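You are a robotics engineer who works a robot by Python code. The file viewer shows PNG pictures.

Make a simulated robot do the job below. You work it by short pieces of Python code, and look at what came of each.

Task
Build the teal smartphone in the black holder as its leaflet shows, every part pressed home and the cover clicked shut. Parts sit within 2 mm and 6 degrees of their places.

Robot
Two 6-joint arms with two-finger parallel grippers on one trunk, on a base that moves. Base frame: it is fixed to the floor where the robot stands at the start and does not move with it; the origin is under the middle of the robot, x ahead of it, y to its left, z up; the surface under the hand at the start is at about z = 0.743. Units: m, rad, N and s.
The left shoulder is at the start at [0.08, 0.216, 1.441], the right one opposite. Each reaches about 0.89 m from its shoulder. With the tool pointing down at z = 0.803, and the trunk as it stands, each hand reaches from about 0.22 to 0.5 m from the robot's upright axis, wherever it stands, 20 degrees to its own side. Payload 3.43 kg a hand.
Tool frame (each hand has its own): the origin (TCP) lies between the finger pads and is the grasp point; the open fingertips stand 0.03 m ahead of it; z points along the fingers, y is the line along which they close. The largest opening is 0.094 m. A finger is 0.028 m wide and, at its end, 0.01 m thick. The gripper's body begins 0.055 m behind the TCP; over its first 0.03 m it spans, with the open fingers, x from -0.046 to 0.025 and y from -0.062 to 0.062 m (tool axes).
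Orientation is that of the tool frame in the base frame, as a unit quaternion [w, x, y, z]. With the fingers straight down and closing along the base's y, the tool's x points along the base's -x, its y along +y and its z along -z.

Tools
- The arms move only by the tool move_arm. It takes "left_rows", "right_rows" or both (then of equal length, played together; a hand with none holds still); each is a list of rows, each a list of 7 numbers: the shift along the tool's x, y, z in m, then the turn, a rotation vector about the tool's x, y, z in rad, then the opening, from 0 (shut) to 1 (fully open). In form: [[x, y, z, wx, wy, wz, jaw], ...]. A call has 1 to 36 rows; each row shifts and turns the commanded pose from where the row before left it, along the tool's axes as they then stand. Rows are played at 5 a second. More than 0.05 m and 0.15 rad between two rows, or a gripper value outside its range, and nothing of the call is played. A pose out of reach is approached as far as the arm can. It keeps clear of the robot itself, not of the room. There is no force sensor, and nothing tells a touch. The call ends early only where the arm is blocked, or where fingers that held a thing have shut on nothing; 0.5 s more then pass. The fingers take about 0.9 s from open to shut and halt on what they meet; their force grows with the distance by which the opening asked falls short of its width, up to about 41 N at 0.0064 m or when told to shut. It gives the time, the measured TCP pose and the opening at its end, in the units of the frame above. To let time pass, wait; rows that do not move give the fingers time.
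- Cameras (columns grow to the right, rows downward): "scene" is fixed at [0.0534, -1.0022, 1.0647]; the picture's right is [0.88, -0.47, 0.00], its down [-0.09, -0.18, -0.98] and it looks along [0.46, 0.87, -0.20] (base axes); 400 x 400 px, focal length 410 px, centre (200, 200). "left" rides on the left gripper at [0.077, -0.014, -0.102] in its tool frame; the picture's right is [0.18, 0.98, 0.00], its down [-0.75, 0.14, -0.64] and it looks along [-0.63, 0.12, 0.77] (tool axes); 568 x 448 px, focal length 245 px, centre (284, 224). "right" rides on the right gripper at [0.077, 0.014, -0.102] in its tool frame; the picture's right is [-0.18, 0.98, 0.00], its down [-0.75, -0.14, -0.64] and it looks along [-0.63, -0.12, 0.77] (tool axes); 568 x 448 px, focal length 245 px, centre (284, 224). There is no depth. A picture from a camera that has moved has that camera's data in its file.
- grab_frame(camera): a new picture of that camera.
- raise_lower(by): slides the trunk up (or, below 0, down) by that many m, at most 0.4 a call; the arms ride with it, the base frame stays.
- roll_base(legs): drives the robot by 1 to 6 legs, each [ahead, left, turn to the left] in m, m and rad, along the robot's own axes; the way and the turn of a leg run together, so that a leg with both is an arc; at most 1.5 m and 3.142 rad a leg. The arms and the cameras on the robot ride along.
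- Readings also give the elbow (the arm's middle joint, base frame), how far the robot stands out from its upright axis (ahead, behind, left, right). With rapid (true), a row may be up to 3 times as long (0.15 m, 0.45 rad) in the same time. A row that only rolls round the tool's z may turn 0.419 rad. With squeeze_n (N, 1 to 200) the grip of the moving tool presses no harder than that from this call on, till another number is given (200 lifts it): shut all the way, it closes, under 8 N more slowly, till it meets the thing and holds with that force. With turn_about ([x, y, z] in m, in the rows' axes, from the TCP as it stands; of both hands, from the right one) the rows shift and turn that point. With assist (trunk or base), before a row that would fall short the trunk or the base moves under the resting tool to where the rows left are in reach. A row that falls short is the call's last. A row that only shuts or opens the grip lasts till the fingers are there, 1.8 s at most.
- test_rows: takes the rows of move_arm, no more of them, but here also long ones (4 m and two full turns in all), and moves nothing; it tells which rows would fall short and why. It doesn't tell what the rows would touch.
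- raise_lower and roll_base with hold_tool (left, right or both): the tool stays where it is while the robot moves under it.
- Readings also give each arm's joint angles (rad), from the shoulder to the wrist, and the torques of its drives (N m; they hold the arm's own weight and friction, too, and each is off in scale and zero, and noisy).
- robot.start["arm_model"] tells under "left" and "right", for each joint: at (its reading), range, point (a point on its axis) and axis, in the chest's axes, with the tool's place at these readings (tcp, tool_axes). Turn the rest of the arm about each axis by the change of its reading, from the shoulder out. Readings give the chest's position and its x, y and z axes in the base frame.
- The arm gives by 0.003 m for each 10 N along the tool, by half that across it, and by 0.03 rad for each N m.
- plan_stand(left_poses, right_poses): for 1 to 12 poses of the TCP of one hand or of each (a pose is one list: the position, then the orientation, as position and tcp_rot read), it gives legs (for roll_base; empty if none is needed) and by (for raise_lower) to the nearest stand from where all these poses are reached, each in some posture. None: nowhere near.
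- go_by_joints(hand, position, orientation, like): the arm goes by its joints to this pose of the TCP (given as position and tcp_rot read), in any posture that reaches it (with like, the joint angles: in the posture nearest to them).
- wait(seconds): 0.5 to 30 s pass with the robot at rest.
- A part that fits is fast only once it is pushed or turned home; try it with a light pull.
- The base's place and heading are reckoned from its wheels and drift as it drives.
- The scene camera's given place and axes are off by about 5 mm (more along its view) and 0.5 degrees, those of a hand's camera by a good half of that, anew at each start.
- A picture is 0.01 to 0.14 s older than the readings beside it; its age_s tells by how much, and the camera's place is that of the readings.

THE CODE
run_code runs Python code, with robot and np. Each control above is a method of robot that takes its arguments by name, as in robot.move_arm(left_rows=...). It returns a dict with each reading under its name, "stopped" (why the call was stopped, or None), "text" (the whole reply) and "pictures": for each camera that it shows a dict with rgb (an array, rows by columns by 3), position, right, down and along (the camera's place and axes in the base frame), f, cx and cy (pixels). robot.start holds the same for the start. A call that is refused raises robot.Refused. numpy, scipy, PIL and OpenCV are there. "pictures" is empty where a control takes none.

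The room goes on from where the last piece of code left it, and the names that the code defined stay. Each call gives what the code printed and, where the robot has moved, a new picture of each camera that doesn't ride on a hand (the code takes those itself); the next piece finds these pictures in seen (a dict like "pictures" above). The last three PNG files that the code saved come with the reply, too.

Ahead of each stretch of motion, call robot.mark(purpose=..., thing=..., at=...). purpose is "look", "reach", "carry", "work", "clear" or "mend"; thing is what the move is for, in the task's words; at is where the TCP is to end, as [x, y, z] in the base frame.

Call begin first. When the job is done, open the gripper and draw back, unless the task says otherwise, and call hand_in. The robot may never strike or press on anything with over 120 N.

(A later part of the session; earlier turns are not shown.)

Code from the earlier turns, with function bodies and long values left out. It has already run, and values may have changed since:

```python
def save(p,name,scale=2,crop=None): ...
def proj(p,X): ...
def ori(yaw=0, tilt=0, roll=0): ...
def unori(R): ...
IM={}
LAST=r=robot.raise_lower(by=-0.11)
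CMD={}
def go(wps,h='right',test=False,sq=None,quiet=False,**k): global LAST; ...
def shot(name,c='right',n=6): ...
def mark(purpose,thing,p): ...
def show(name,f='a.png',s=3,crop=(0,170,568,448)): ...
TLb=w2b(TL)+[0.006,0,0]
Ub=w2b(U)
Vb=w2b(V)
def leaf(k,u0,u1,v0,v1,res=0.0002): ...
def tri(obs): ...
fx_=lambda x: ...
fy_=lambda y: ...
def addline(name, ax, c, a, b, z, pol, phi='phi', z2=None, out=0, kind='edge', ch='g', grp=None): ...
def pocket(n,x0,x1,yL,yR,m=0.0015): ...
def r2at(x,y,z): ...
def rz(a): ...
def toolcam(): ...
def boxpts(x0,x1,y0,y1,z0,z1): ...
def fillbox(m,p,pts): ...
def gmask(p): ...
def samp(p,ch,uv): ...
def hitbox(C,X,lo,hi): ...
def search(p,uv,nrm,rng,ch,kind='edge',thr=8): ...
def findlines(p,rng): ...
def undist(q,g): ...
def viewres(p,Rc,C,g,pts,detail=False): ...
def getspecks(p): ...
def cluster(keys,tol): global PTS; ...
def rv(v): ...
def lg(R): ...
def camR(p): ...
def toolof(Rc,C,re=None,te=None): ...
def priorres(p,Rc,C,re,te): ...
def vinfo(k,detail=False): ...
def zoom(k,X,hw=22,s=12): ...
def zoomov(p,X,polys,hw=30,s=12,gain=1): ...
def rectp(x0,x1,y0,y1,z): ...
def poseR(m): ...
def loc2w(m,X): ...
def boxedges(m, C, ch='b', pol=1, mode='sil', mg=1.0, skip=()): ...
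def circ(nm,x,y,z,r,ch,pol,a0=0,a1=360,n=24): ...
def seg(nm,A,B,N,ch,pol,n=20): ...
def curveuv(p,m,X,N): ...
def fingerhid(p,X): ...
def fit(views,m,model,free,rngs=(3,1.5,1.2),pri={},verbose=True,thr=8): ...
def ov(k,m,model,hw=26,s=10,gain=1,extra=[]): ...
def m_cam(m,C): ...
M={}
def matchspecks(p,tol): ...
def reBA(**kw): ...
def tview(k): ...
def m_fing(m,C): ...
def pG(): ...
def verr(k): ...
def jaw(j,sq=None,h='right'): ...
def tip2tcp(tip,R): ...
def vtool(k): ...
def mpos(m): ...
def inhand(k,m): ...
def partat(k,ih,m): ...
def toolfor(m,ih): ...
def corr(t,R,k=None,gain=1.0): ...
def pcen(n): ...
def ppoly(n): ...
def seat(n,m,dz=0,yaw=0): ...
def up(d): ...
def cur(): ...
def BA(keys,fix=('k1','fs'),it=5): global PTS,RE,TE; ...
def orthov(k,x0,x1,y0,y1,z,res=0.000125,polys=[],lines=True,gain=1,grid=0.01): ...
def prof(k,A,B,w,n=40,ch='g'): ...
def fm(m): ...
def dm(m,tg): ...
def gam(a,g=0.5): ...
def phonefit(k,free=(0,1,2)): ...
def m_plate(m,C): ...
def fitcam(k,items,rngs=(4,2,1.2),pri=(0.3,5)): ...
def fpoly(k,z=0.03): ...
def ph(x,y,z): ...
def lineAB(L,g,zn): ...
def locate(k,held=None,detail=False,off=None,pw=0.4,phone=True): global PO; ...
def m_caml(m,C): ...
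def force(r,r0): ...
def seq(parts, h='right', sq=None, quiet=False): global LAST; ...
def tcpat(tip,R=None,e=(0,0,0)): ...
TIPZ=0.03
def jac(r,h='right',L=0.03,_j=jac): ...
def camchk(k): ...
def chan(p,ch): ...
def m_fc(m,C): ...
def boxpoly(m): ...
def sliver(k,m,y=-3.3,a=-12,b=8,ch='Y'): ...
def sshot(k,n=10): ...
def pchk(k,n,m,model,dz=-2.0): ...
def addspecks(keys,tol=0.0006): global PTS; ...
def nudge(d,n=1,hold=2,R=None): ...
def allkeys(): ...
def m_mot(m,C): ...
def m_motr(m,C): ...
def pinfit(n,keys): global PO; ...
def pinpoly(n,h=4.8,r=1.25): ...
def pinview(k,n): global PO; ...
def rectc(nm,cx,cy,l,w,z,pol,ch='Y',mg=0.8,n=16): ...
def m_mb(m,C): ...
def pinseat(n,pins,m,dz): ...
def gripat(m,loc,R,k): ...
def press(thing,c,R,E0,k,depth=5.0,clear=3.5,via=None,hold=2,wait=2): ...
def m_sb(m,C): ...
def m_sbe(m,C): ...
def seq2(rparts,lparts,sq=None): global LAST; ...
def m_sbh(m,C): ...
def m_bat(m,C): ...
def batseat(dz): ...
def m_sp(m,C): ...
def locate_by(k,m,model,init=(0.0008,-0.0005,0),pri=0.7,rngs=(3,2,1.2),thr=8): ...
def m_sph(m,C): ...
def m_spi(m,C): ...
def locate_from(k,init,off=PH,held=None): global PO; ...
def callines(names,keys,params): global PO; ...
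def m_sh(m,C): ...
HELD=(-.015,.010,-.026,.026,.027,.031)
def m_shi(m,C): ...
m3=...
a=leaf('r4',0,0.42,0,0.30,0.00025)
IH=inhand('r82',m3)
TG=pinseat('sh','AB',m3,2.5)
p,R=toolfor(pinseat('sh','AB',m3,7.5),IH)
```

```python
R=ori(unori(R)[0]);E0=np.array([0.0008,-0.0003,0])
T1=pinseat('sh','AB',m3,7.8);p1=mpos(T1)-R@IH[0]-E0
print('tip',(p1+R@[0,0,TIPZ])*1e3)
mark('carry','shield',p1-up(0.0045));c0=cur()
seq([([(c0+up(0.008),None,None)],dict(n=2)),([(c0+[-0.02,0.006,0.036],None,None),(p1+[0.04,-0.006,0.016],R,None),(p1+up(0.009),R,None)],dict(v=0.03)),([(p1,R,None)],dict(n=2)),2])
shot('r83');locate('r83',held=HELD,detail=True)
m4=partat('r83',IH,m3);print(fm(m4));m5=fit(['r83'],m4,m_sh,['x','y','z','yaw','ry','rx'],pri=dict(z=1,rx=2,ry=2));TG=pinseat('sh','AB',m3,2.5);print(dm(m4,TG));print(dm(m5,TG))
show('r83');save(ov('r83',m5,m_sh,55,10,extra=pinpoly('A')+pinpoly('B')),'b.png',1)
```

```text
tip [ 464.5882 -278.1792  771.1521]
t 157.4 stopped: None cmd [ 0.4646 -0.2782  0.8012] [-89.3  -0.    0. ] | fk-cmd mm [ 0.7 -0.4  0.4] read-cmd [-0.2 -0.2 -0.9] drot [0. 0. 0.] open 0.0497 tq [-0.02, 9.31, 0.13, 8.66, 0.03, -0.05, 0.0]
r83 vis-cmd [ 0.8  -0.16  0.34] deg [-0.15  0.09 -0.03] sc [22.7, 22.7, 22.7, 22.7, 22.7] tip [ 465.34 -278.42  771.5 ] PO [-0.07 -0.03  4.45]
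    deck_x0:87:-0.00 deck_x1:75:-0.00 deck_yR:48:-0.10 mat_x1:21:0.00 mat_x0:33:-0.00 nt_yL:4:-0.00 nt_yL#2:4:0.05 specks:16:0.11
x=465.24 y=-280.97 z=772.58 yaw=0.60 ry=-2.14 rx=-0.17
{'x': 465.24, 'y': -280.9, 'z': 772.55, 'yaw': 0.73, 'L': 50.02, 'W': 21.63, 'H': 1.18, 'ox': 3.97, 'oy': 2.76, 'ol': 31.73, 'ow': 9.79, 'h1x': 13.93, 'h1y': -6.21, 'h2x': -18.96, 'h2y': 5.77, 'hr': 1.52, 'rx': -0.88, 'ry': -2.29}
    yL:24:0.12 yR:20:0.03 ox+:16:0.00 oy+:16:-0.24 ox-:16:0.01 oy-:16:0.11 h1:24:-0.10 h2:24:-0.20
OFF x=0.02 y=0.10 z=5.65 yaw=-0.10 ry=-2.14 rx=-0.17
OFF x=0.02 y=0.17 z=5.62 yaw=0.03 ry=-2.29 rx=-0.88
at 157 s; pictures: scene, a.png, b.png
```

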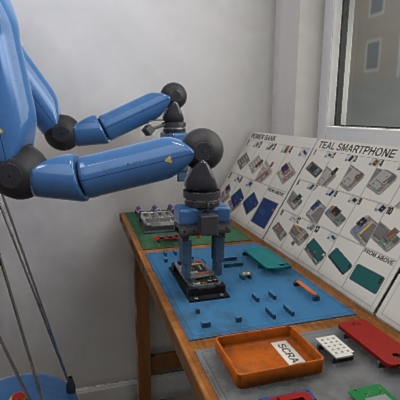

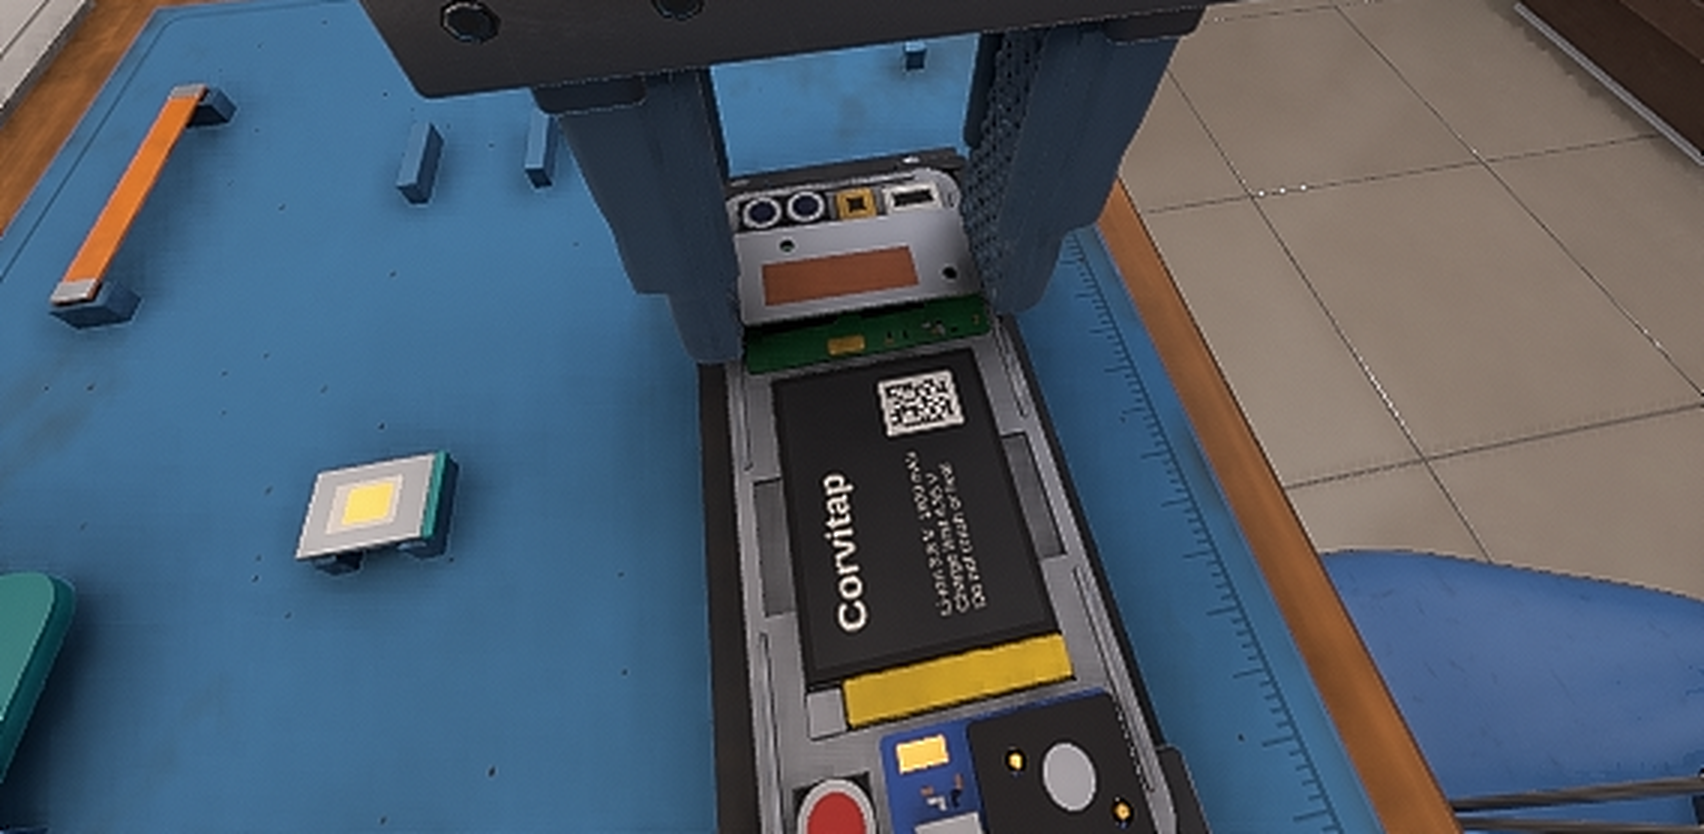

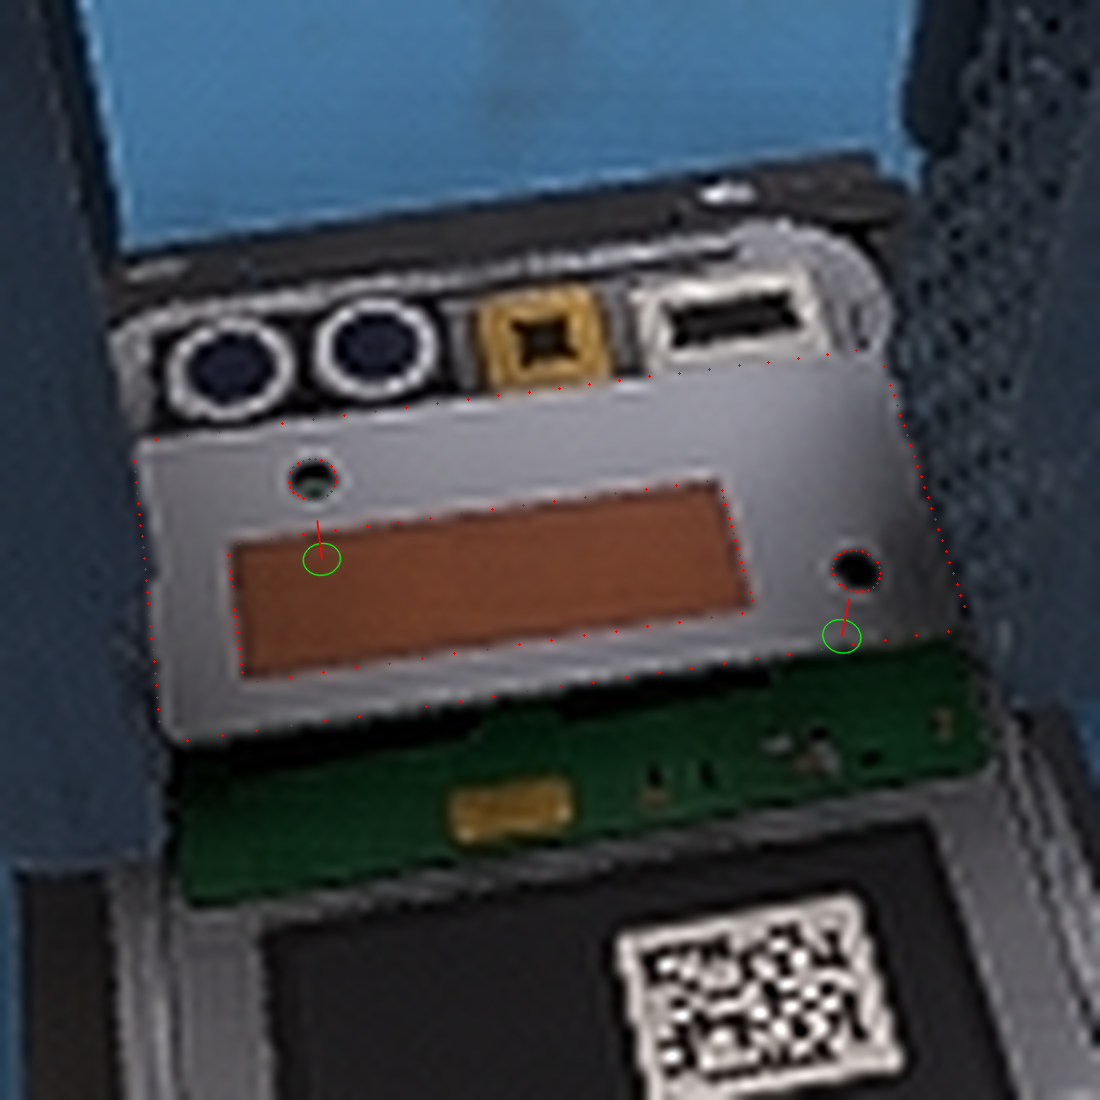

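```python
r0=LAST;nudge([0,-0.12,-4.9],n=3,hold=2);print(force(LAST,r0))
shot('r84');locate('r84',held=HELD,detail=True)
m4=partat('r84',IH,m3);m5=fit(['r84'],m4,m_shi,['x','y','z','yaw','ry','rx'],pri=dict(z=1,rx=2,ry=2));TG=pinseat('sh','AB',m3,2.5);print(dm(m4,TG));print(dm(m5,TG))
save(ov('r84',m4,m_sh,55,10,extra=pinpoly('A')+pinpoly('B')),'b.png',1)
save(zoom('r84',mpos(m4),55,10),'a.png',1)
```

```text
t 158.5 stopped: None cmd [ 0.4646 -0.2783  0.7963] [-89.3  -0.    0. ] | fk-cmd mm [ 1.2 -0.   0.9] read-cmd [ 2.2 -0.6 -0.3] drot [0. 0. 0.] open 0.0497 tq [-0.02, 8.52, 0.04, 8.19, 0.02, -0.01, 0.01]
[-0.1  0.1  1.9]
r84 vis-cmd [ 1.06 -0.11  0.54] deg [-0.11  0.07 -0.  ] sc [22.9, 22.8, 22.8, 22.8, 22.8] tip [ 465.62 -278.47  766.79] PO [-0.08 -0.06  5.66]
    deck_x0:84:-0.00 deck_x1:73:0.00 deck_yR:48:-0.20 mat_x1:18:0.00 mat_x0:31:-0.00 nt_yL:4:-0.00 nt_yL#2:4:0.10 specks:16:0.09
{'x': 465.52, 'y': -280.95, 'z': 768.07, 'yaw': 0.61, 'L': 50.02, 'W': 21.63, 'H': 1.18, 'ox': 3.97, 'oy': 2.76, 'ol': 31.73, 'ow': 9.79, 'h1x': 13.93, 'h1y': -6.21, 'h2x': -18.96, 'h2y': 5.77, 'hr': 1.52, 'rx': 0.43, 'ry': -1.86}
    ox+:16:0.00 oy+:16:0.00 ox-:16:0.01 oy-:16:-0.05
OFF x=0.26 y=0.08 z=0.95 yaw=-0.15 ry=-2.16 rx=-0.13
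OFF x=0.26 y=0.14 z=1.14 yaw=-0.16 ry=-1.86 rx=0.43
at 159 s; pictures: scene, b.png, a.png
```

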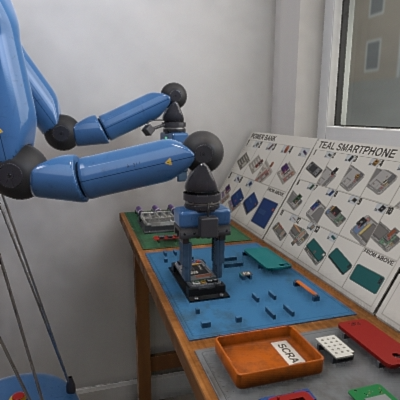

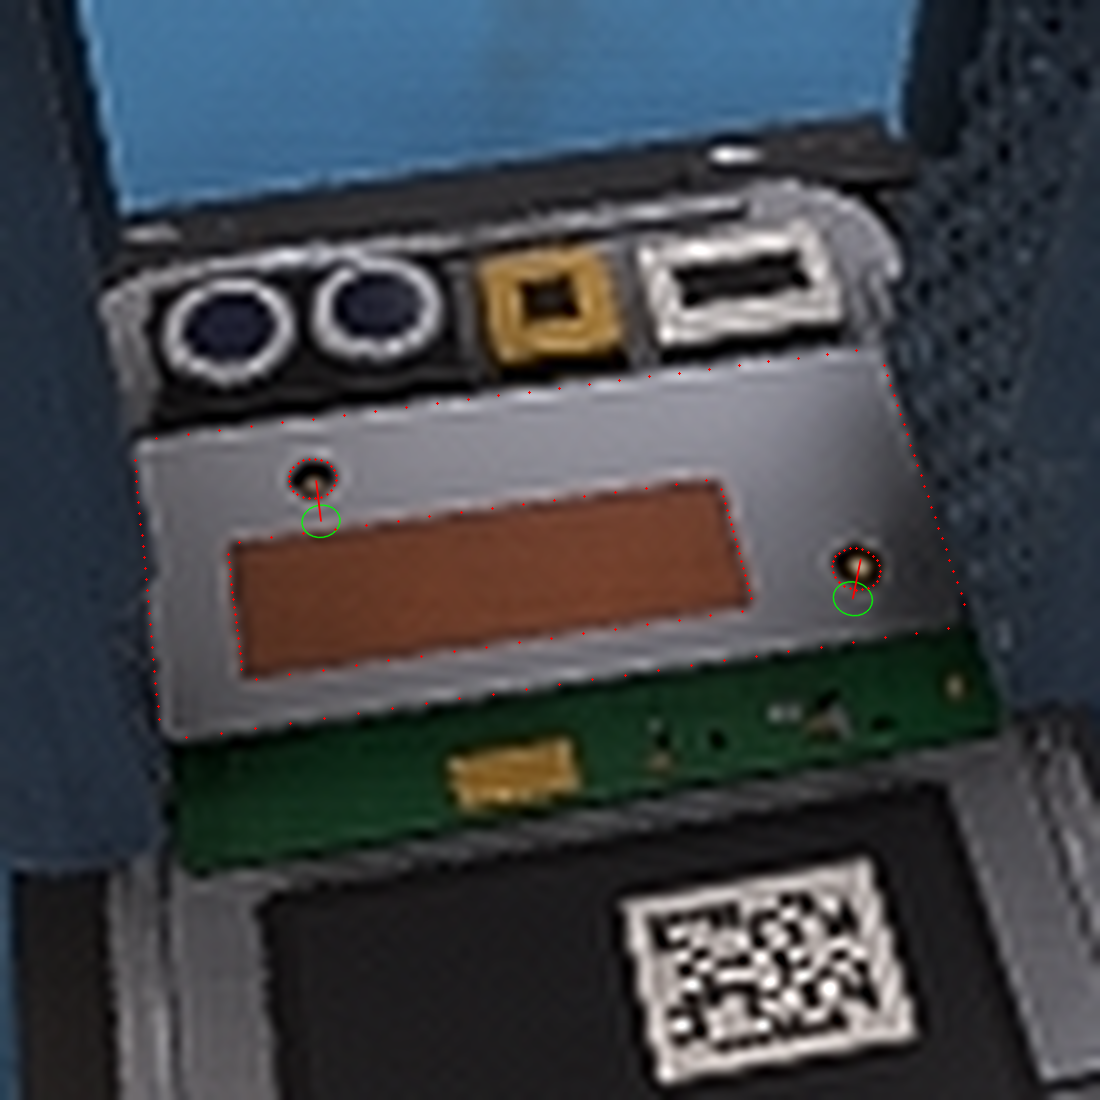

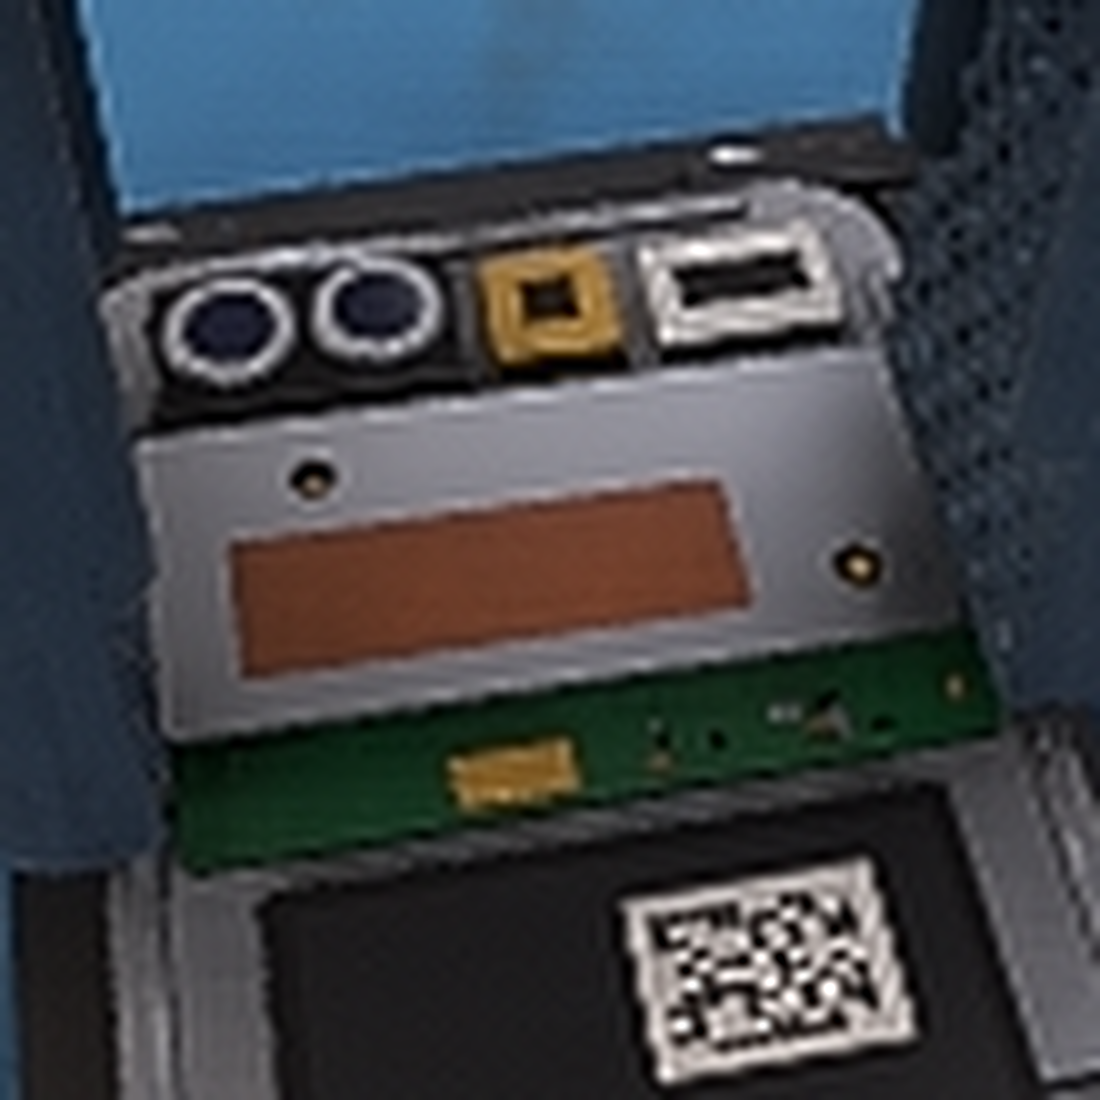

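```python
mark('clear','shield',cur());jaw(0.055,sq=20)
shot('r85');locate('r85',held=HELD,detail=True)
TG=pinseat('sh','AB',m3,2.5);m5=fit(['r85'],TG,m_shi,['x','y','z','yaw','ry','rx'],pri=dict(z=1,rx=2,ry=2));print(dm(m5,TG))
m6=fit(['r85'],m5,lambda m,C:m_sh(m,C)[:8],['x','y','z','yaw','ry','rx'],pri=dict(z=1,rx=2,ry=2),rngs=(1.5,1.2));print(dm(m6,TG))
save(zoom('r85',mpos(m4),55,10),'a.png',1)
```

```text
t 159.3 stopped: None cmd [ 0.4646 -0.2783  0.7963] [-89.3  -0.    0. ] | fk-cmd mm [ 0.8 -0.3  0.2] read-cmd [ 2.4 -0.7 -0.8] drot [0. 0. 0.] open 0.0548 tq [0.07, 9.39, 0.11, 8.29, 0.03, 0.03, 0.0]
r85 vis-cmd [ 1.25 -0.15  0.15] deg [-0.11  0.11 -0.  ] sc [22.3, 22.3, 22.2, 22.2, 22.2] tip [ 465.79 -278.51  766.4 ] PO [-0.1  -0.06  5.91]
    deck_x0:83:-0.00 deck_x1:72:0.00 deck_yR:49:-0.20 mat_x1:18:0.00 mat_x0:32:-0.00 nt_yL:4:0.05 nt_yL#2:4:0.10 specks:16:0.11
{'x': 465.52, 'y': -280.95, 'z': 768.37, 'yaw': 0.67, 'L': 50.02, 'W': 21.63, 'H': 1.18, 'ox': 3.97, 'oy': 2.76, 'ol': 31.73, 'ow': 9.79, 'h1x': 13.93, 'h1y': -6.21, 'h2x': -18.96, 'h2y': 5.77, 'hr': 1.52, 'rx': -0.15, 'ry': 0.25}
    ox+:16:0.00 oy+:16:0.00 ox-:16:-0.00 oy-:16:0.02
OFF x=0.27 y=0.15 z=1.44 yaw=-0.11 ry=0.25 rx=-0.15
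{'x': 465.55, 'y': -280.76, 'z': 768.73, 'yaw': 0.84, 'L': 50.02, 'W': 21.63, 'H': 1.18, 'ox': 3.97, 'oy': 2.76, 'ol': 31.73, 'ow': 9.79, 'h1x': 13.93, 'h1y': -6.21, 'h2x': -18.96, 'h2y': 5.77, 'hr': 1.52, 'rx': -1.0, 'ry': -0.24}
    x1:24:0.00 x0:23:-0.01 yL:24:0.01 yR:24:-0.01 ox+:16:-0.05 oy+:16:-0.04 ox-:16:-0.02 oy-:16:-0.01
OFF x=0.30 y=0.34 z=1.80 yaw=0.06 ry=-0.24 rx=-1.00
at 159 s; pictures: scene, a.png
```

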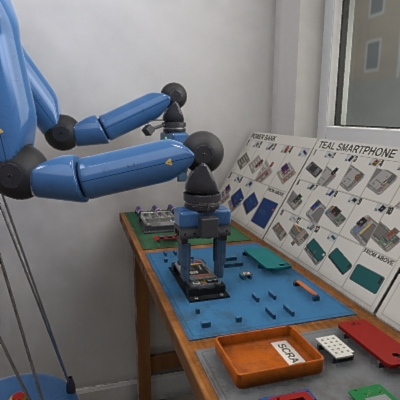

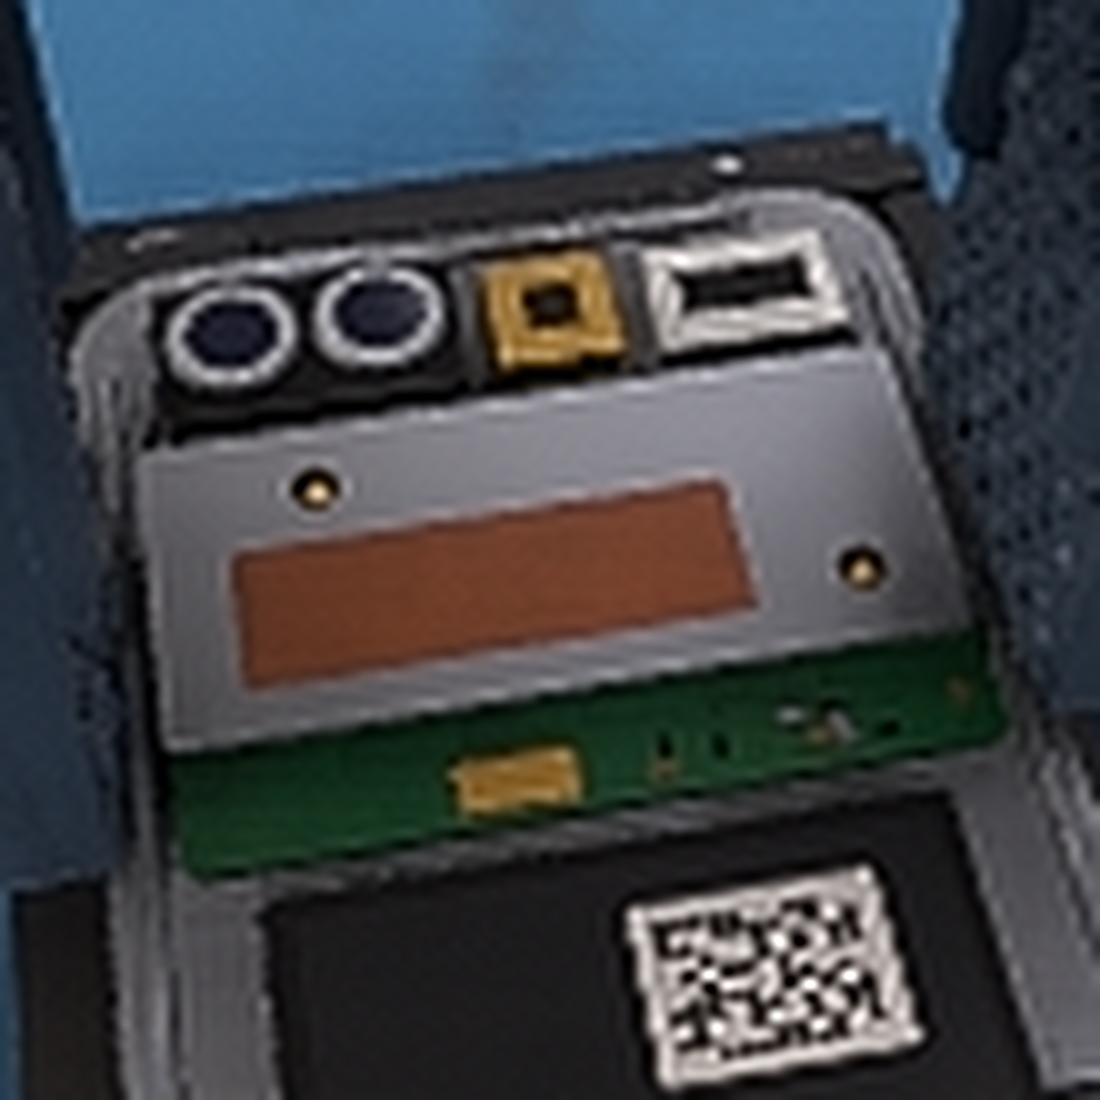

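```python
E0=np.array([0.001,-0.0002,0.0002]);R=CMD['right']['R']
press('shield',[464.2,-278.5,768.1],R,E0,'r86',depth=5.5,clear=5.0)
TG=pinseat('sh','AB',m3,2.5)
m6=fit(['r86'],TG,m_sh,['x','y','z','yaw','ry','rx'],pri=dict(z=1,rx=2,ry=2));print(dm(m6,TG))
save(zoom('r86',mpos(m4),55,10),'a.png',1)
```

```text
t 163.9 stopped: None cmd [ 0.4632 -0.2783  0.7924] [-89.3  -0.    0. ] | fk-cmd mm [ 2.8 -0.9  5.3] read-cmd [ 0.8 -0.9  5. ] drot [-0.07 -0.09  0.  ] open 0.0002 tq [-0.19, 4.95, 0.05, 3.19, 0.21, 0.41, 0.01]
force [-1.9 -0.3 16.5]
r86 vis-cmd [ 1.26 -0.21  5.89] deg [-0.19 -0.05 -0.06] sc [3.0, 23.0, 23.0, 16.1, 23.0] tip [ 464.49 -278.61  768.29] PO [-0.02 -0.03  6.  ]
    deck_x0:95:-0.00 deck_x1:117:0.00 mat_x1:19:0.00 mat_x0:47:-0.00 nt_yL:4:-0.05 nt_yL#2:4:-0.05 specks:17:0.09
{'x': 465.31, 'y': -280.94, 'z': 767.01, 'yaw': 0.63, 'L': 50.02, 'W': 21.63, 'H': 1.18, 'ox': 3.97, 'oy': 2.76, 'ol': 31.73, 'ow': 9.79, 'h1x': 13.93, 'h1y': -6.21, 'h2x': -18.96, 'h2y': 5.77, 'hr': 1.52, 'rx': -0.42, 'ry': -0.21}
    x1:24:-0.01 yL:12:0.02 yR:3:0.02 ox+:16:-0.05
OFF x=-0.02 y=0.13 z=0.08 yaw=-0.16 ry=-0.21 rx=-0.42
at 164 s; pictures: scene, a.png
```

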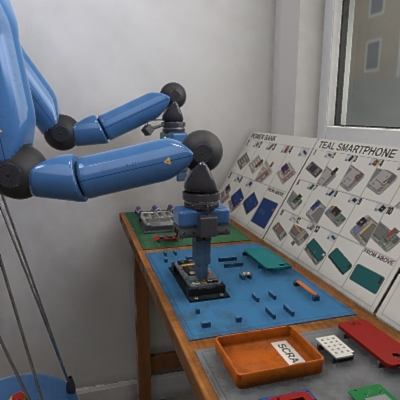

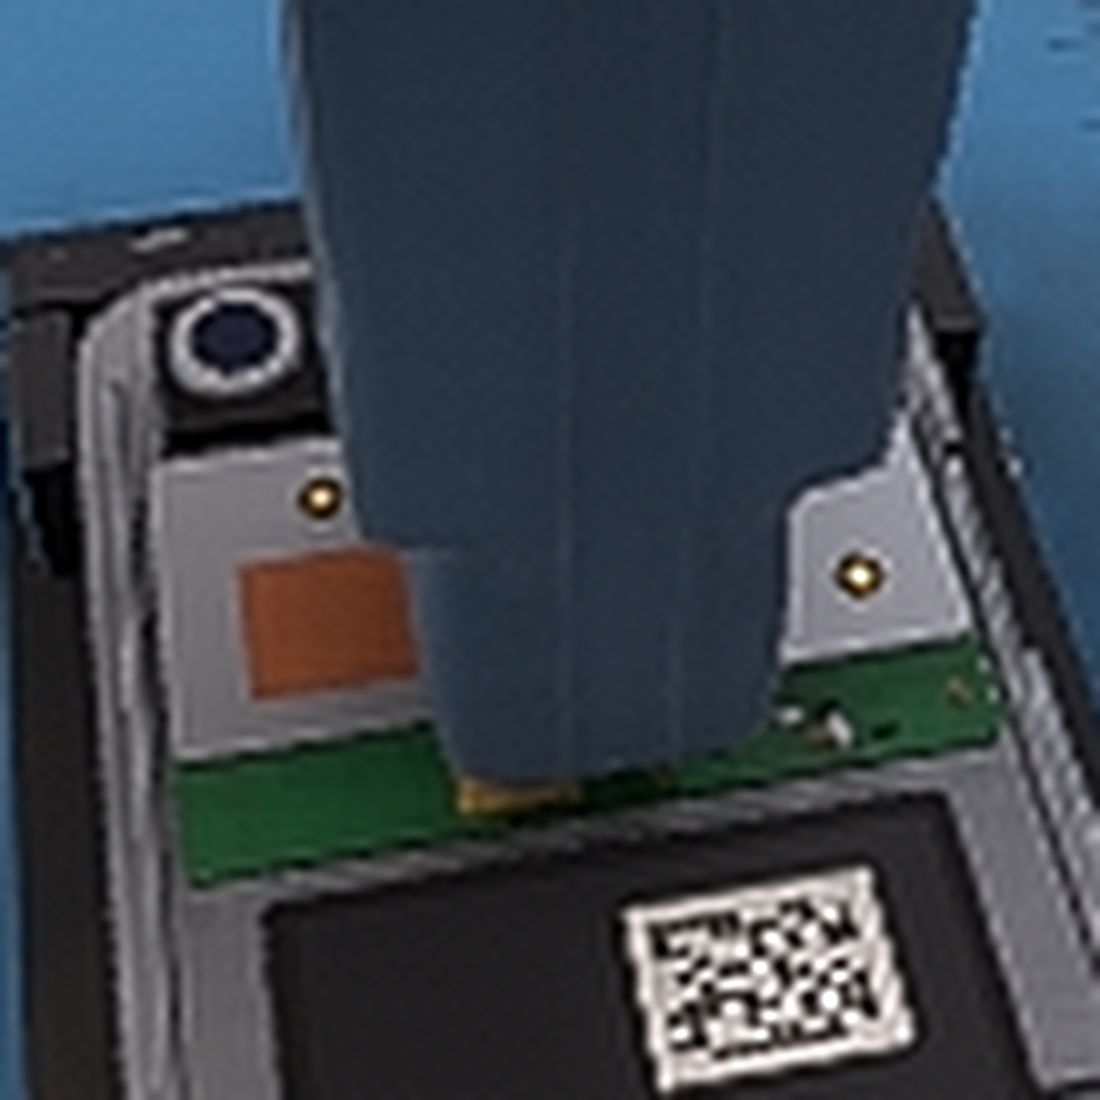

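```python
M['sh_placed']=m6
X=np.array([0.650,-0.352,0.754]);L=[]
for k in allkeys():
    p=IM[k];uv=proj(p,X+np.array([[0,0.04,0],[0,0,0],[0,-0.04,0]]));d=np.linalg.norm(p['position']-X)
    vis=(uv[:,0]>5)&(uv[:,0]<563)&(uv[:,1]>5)&(uv[:,1]<443)&~fingerhid(p,X+np.array([[0,0.04,0],[0,0,0],[0,-0.04,0]]))
    if vis.any(): L.append((round(d,3),k,vis.astype(int).tolist(),(p['position']-X).round(2).tolist()))
for l in sorted(L)[:30]: print(l)
ks=[l[1] for l in sorted(L) if sum(l[2])==3][:6]
save(np.vstack([np.hstack([zoom(k,X,55,5) for k in ks[:3]]),np.hstack([zoom(k,X,55,5) for k in ks[3:6]])]),'a.png',1);print(ks)
```

```text
(np.float64(0.152), 'r56', [0, 1, 1], [-0.07, 0.02, 0.13])
(np.float64(0.159), 'r55', [0, 1, 1], [-0.07, 0.02, 0.14])
(np.float64(0.17), 'r10', [1, 0, 0], [-0.11, 0.02, 0.12])
(np.float64(0.178), 'r9', [1, 0, 1], [-0.11, 0.02, 0.14])
(np.float64(0.191), 'r82', [1, 0, 0], [-0.07, 0.13, 0.12])
(np.float64(0.214), 'r8', [1, 1, 1], [-0.09, -0.01, 0.2])
(np.float64(0.25), 'r14', [1, 1, 0], [-0.15, 0.13, 0.15])
(np.float64(0.251), 'r13', [1, 1, 0], [-0.16, 0.13, 0.15])
(np.float64(0.251), 'r15', [1, 1, 0], [-0.16, 0.13, 0.15])
(np.float64(0.252), 'r11', [1, 1, 0], [-0.16, 0.13, 0.15])
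(np.float64(0.252), 'r18', [1, 1, 0], [-0.16, 0.13, 0.15])
(np.float64(0.252), 'r21', [1, 1, 0], [-0.16, 0.13, 0.15])
(np.float64(0.252), 'r22', [1, 1, 0], [-0.16, 0.13, 0.15])
(np.float64(0.252), 'r23', [1, 1, 0], [-0.16, 0.13, 0.15])
(np.float64(0.252), 'r24', [1, 1, 0], [-0.16, 0.13, 0.15])
(np.float64(0.253), 'r17', [1, 1, 0], [-0.16, 0.13, 0.15])
(np.float64(0.253), 'r19', [1, 1, 0], [-0.16, 0.13, 0.15])
(np.float64(0.253), 'r20', [1, 1, 0], [-0.16, 0.13, 0.15])
(np.float64(0.253), 'r25', [1, 1, 0], [-0.16, 0.13, 0.15])
(np.float64(0.253), 'r26', [1, 1, 0], [-0.16, 0.13, 0.15])
(np.float64(0.271), 'r85', [1, 0, 0], [-0.17, 0.15, 0.15])
(np.float64(0.272), 'r84', [1, 0, 0], [-0.17, 0.15, 0.15])
(np.float64(0.273), 'r58', [1, 0, 0], [-0.17, 0.16, 0.15])
(np.float64(0.273), 'r59', [1, 0, 0], [-0.17, 0.16, 0.15])
(np.float64(0.273), 'r86', [1, 0, 0], [-0.17, 0.15, 0.15])
(np.float64(0.275), 'r57', [1, 0, 0], [-0.17, 0.16, 0.15])
(np.float64(0.275), 'r83', [1, 0, 0], [-0.17, 0.15, 0.15])
(np.float64(0.276), 'r60', [1, 0, 0], [-0.17, 0.16, 0.15])
(np.float64(0.292), 'r4', [1, 0, 0], [-0.1, 0.2, 0.18])
(np.float64(0.327), 'r3', [0, 1, 1], [-0.2, 0.19, 0.18])
Traceback (most recent call last):
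  File "code94", line 9, in <module>
    save(np.vstack([np.hstack([zoom(k,X,55,5) for k in ks[:3]]),np.hstack([zoom(k,X,55,5) for k in ks[3:6]])]),'a.png',1);print(ks)
                                                                ~~~~~~~~~^^^^^^^^^^^^^^^^^^^^^^^^^^^^^^^^^^^
ValueError: need at least one array to concatenate
at 164 s; pictures: none, as the robot has not moved
```

```python
ks=['r56','r55','r9','r8','r13','r83']
save(np.vstack([np.hstack([zoom(k,X,70,4) for k in ks[:3]]),np.hstack([zoom(k,X,70,4) for k in ks[3:6]])]),'a.png',1)
save(np.vstack([np.hstack([orthov(k,0.63,0.67,-0.40,-0.305,0.7545,res=0.000125,lines=False) for k in ks[i:i+2]]) for i in(0,2,4)]),'b.png',1)
save(np.hstack([zoom('r82',X+[0,0.033,0],22,14),zoom('r56',X+[0,-0.033,0],22,14),zoom('r10',X+[0,0.033,0],22,14)]),'c.png',1)
```

```text
at 164 s; pictures: a.png, b.png, c.png
```

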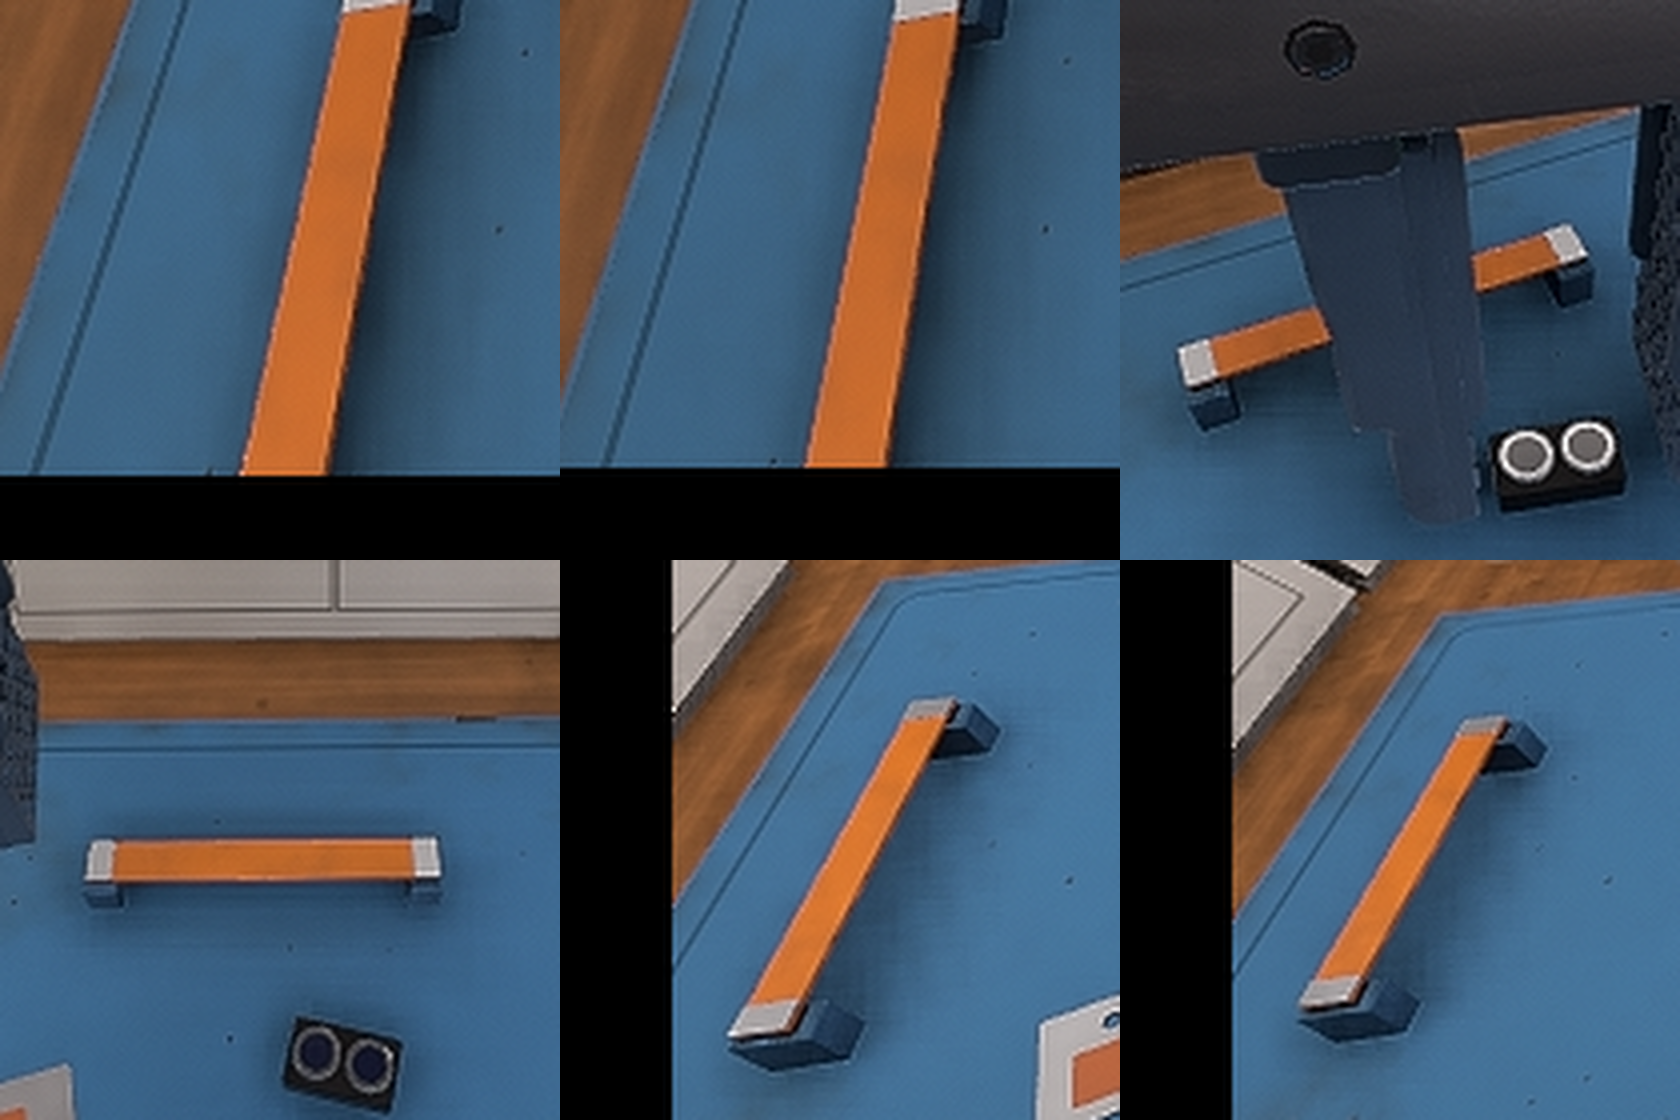

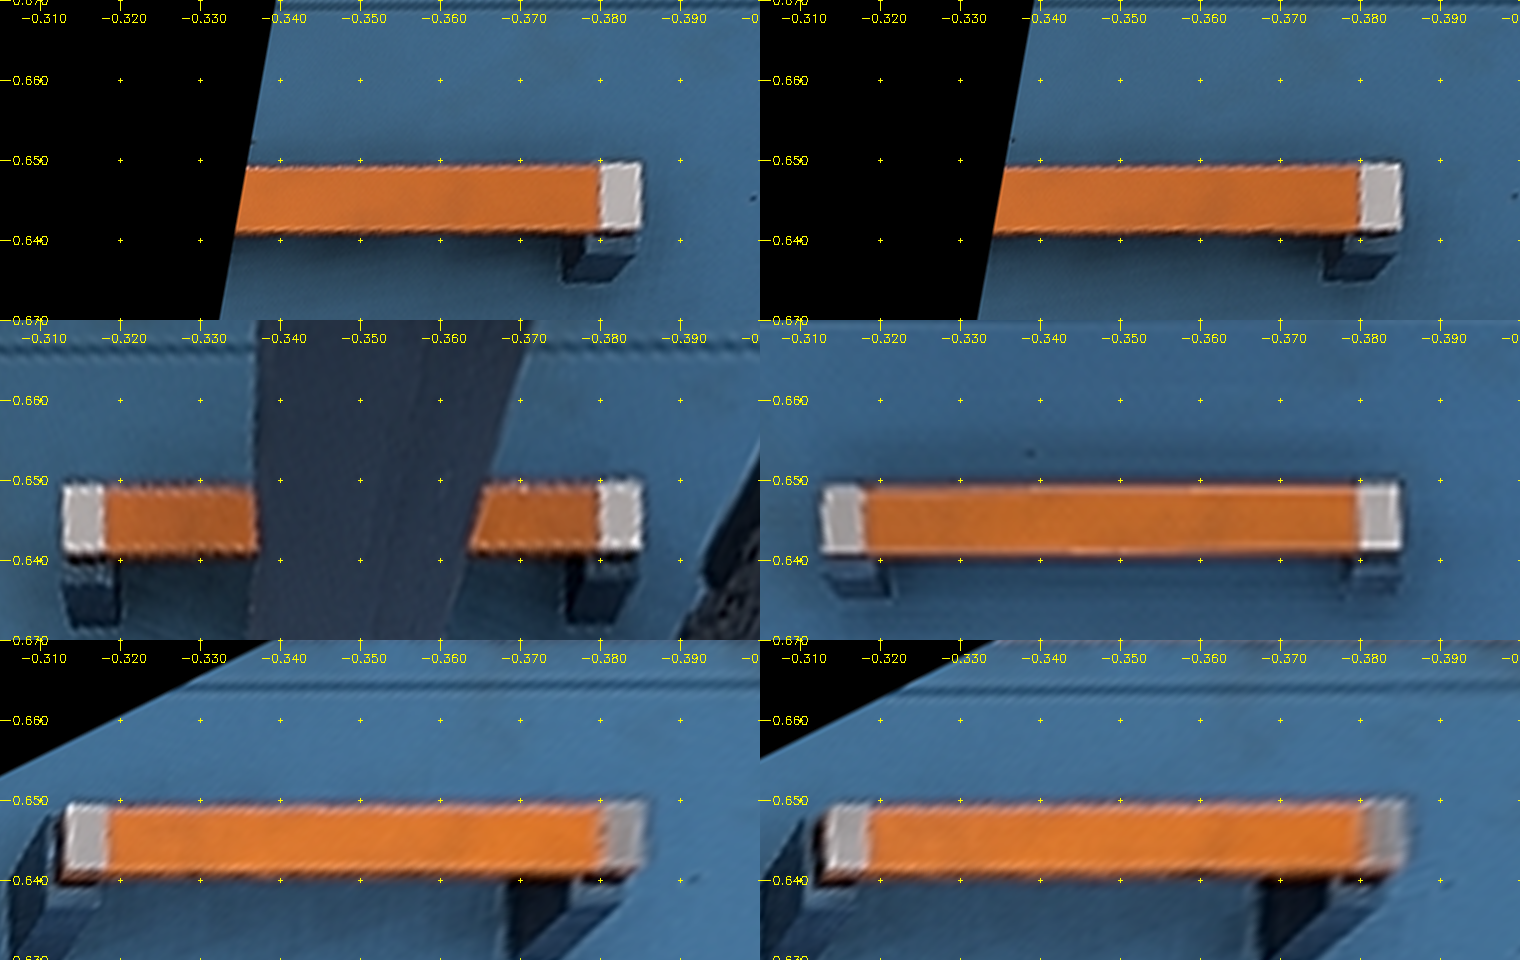

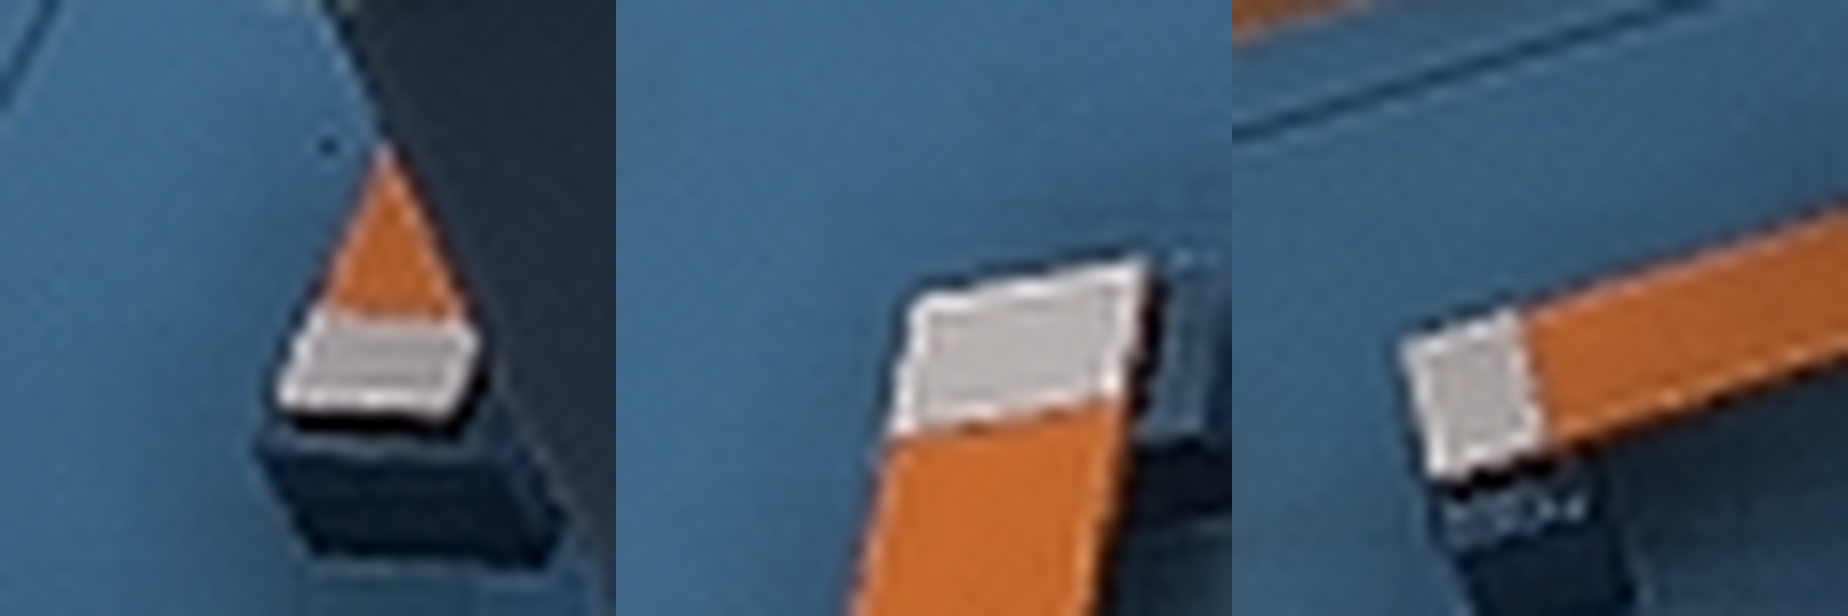

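```python
def m_fx(m,C): return rectc('L',0,m['D']/2,m['L'],m['pw'],m['H'],-1,mg=0.8,n=12)+rectc('R',0,-m['D']/2,m['L'],m['pw'],m['H'],-1,mg=0.8,n=12)
m=dict(x=645.2,y=-349,z=752.15,yaw=0.2,L=8,W=72,D=67,pw=5,H=2.5,rx=0,ry=0)
m=fit(['r8','r9','r10','r55','r56','r82','r13','r83'],m,m_fx,['x','y','yaw','L','D','pw','H'],rngs=(2,1.5,1.2));M['fx']=m
def m_fxs(m,C): return seg('s1',[m['sw']/2,-29,m['sh']],[m['sw']/2,29,m['sh']],[1,0,0],'r',-1,40)+seg('s0',[-m['sw']/2,-29,m['sb']],[-m['sw']/2,29,m['sb']],[-1,0,0],'r',-1,40)
ms=fit(['r8','r9','r55','r56','r13','r83'],dict(m,sw=8,sh=2.3,sb=1.8),m_fxs,['sw','sh','sb'],rngs=(2,1.5,1.2))
R=ori(-90+m['yaw']);pg=tcpat([m['x'],m['y'],752.5],R,E0);c0=cur()
go([(c0+up(0.02),None,0.02),(pg+[-0.03,0.01,0.03],R,0.026),(pg,R,None)],test=True)
for n in('mb_placed','sb_placed'):
    q=M[n];print(n,loc2w(q,[q['gx'],q['gy'],q['H']+q.get('gh',0)])*1e3,q['gl'],q['gw'])
save(np.hstack([ov('r82',dict(m,y=m['y']+33.5,D=0),m_fx,18,15),ov('r56',dict(m,y=m['y']-33.5,x=m['x']+0.1,D=0),m_fx,18,15),ov('r13',dict(m,y=m['y']+33.5,D=0),m_fx,18,15)]),'c.png',1)
```

```text
{'x': 645.09, 'y': -348.93, 'z': 752.15, 'yaw': 0.29, 'L': 8.25, 'W': 72.0, 'D': 66.9, 'pw': 5.07, 'H': 2.77, 'rx': 0.0, 'ry': 0.0}
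    Lx+:12:0.20 Ly+:12:-0.00 Lx-:12:0.01 Ly-:12:-0.00 Rx+:12:-0.20 Ry+:12:-0.10 Rx-:12:-0.10 Ry-:12:-0.10
    Lx+:12:0.05 Ly+:12:-0.01 Lx-:12:0.26 Ly-:12:-0.00 Rx+:12:0.11 Ry+:12:-0.00 Rx-:12:0.15 Ry-:12:-0.00
    Lx+:12:0.00 Ly+:12:-0.01 Lx-:12:0.11 Ly-:12:-0.00 Ry+:7:-0.10 Rx-:12:0.10 Ry-:5:-0.00
    Rx+:12:-0.09 Ry+:12:-0.10 Rx-:12:-0.04 Ry-:12:-0.01
    Rx+:12:0.06 Ry+:12:-0.05 Rx-:12:-0.14 Ry-:12:-0.10
    Lx+:7:-0.20 Ly+:3:0.39
    Lx+:12:-0.05 Ly+:12:0.19 Lx-:12:-0.19 Ly-:12:0.20
    Lx+:12:0.00 Ly+:12:0.19 Lx-:9:-0.09 Ly-:11:0.20
{'x': 645.09, 'y': -348.93, 'z': 752.15, 'yaw': 0.29, 'L': 8.25, 'W': 72.0, 'D': 66.9, 'pw': 5.07, 'H': 2.77, 'rx': 0.0, 'ry': 0.0, 'sw': 8.17, 'sh': 2.5, 'sb': 2.51}
    s1:40:0.10 s0:40:0.30
    s1:16:0.00 s0:18:0.00
    s1:28:-0.10 s0:29:0.00
    s1:28:-0.10 s0:29:-0.20
    s1:27:0.00 s0:27:0.00
    s1:17:0.10 s0:15:-0.10
8 every row is in reach
mb_placed [ 469.6988 -265.8018  766.0162] 7.272031707711814 3.171598717695773
sb_placed [ 469.1543 -199.4786  766.1162] 7.308237878602221 3.299626811715859
at 164 s; pictures: scene, c.png
```

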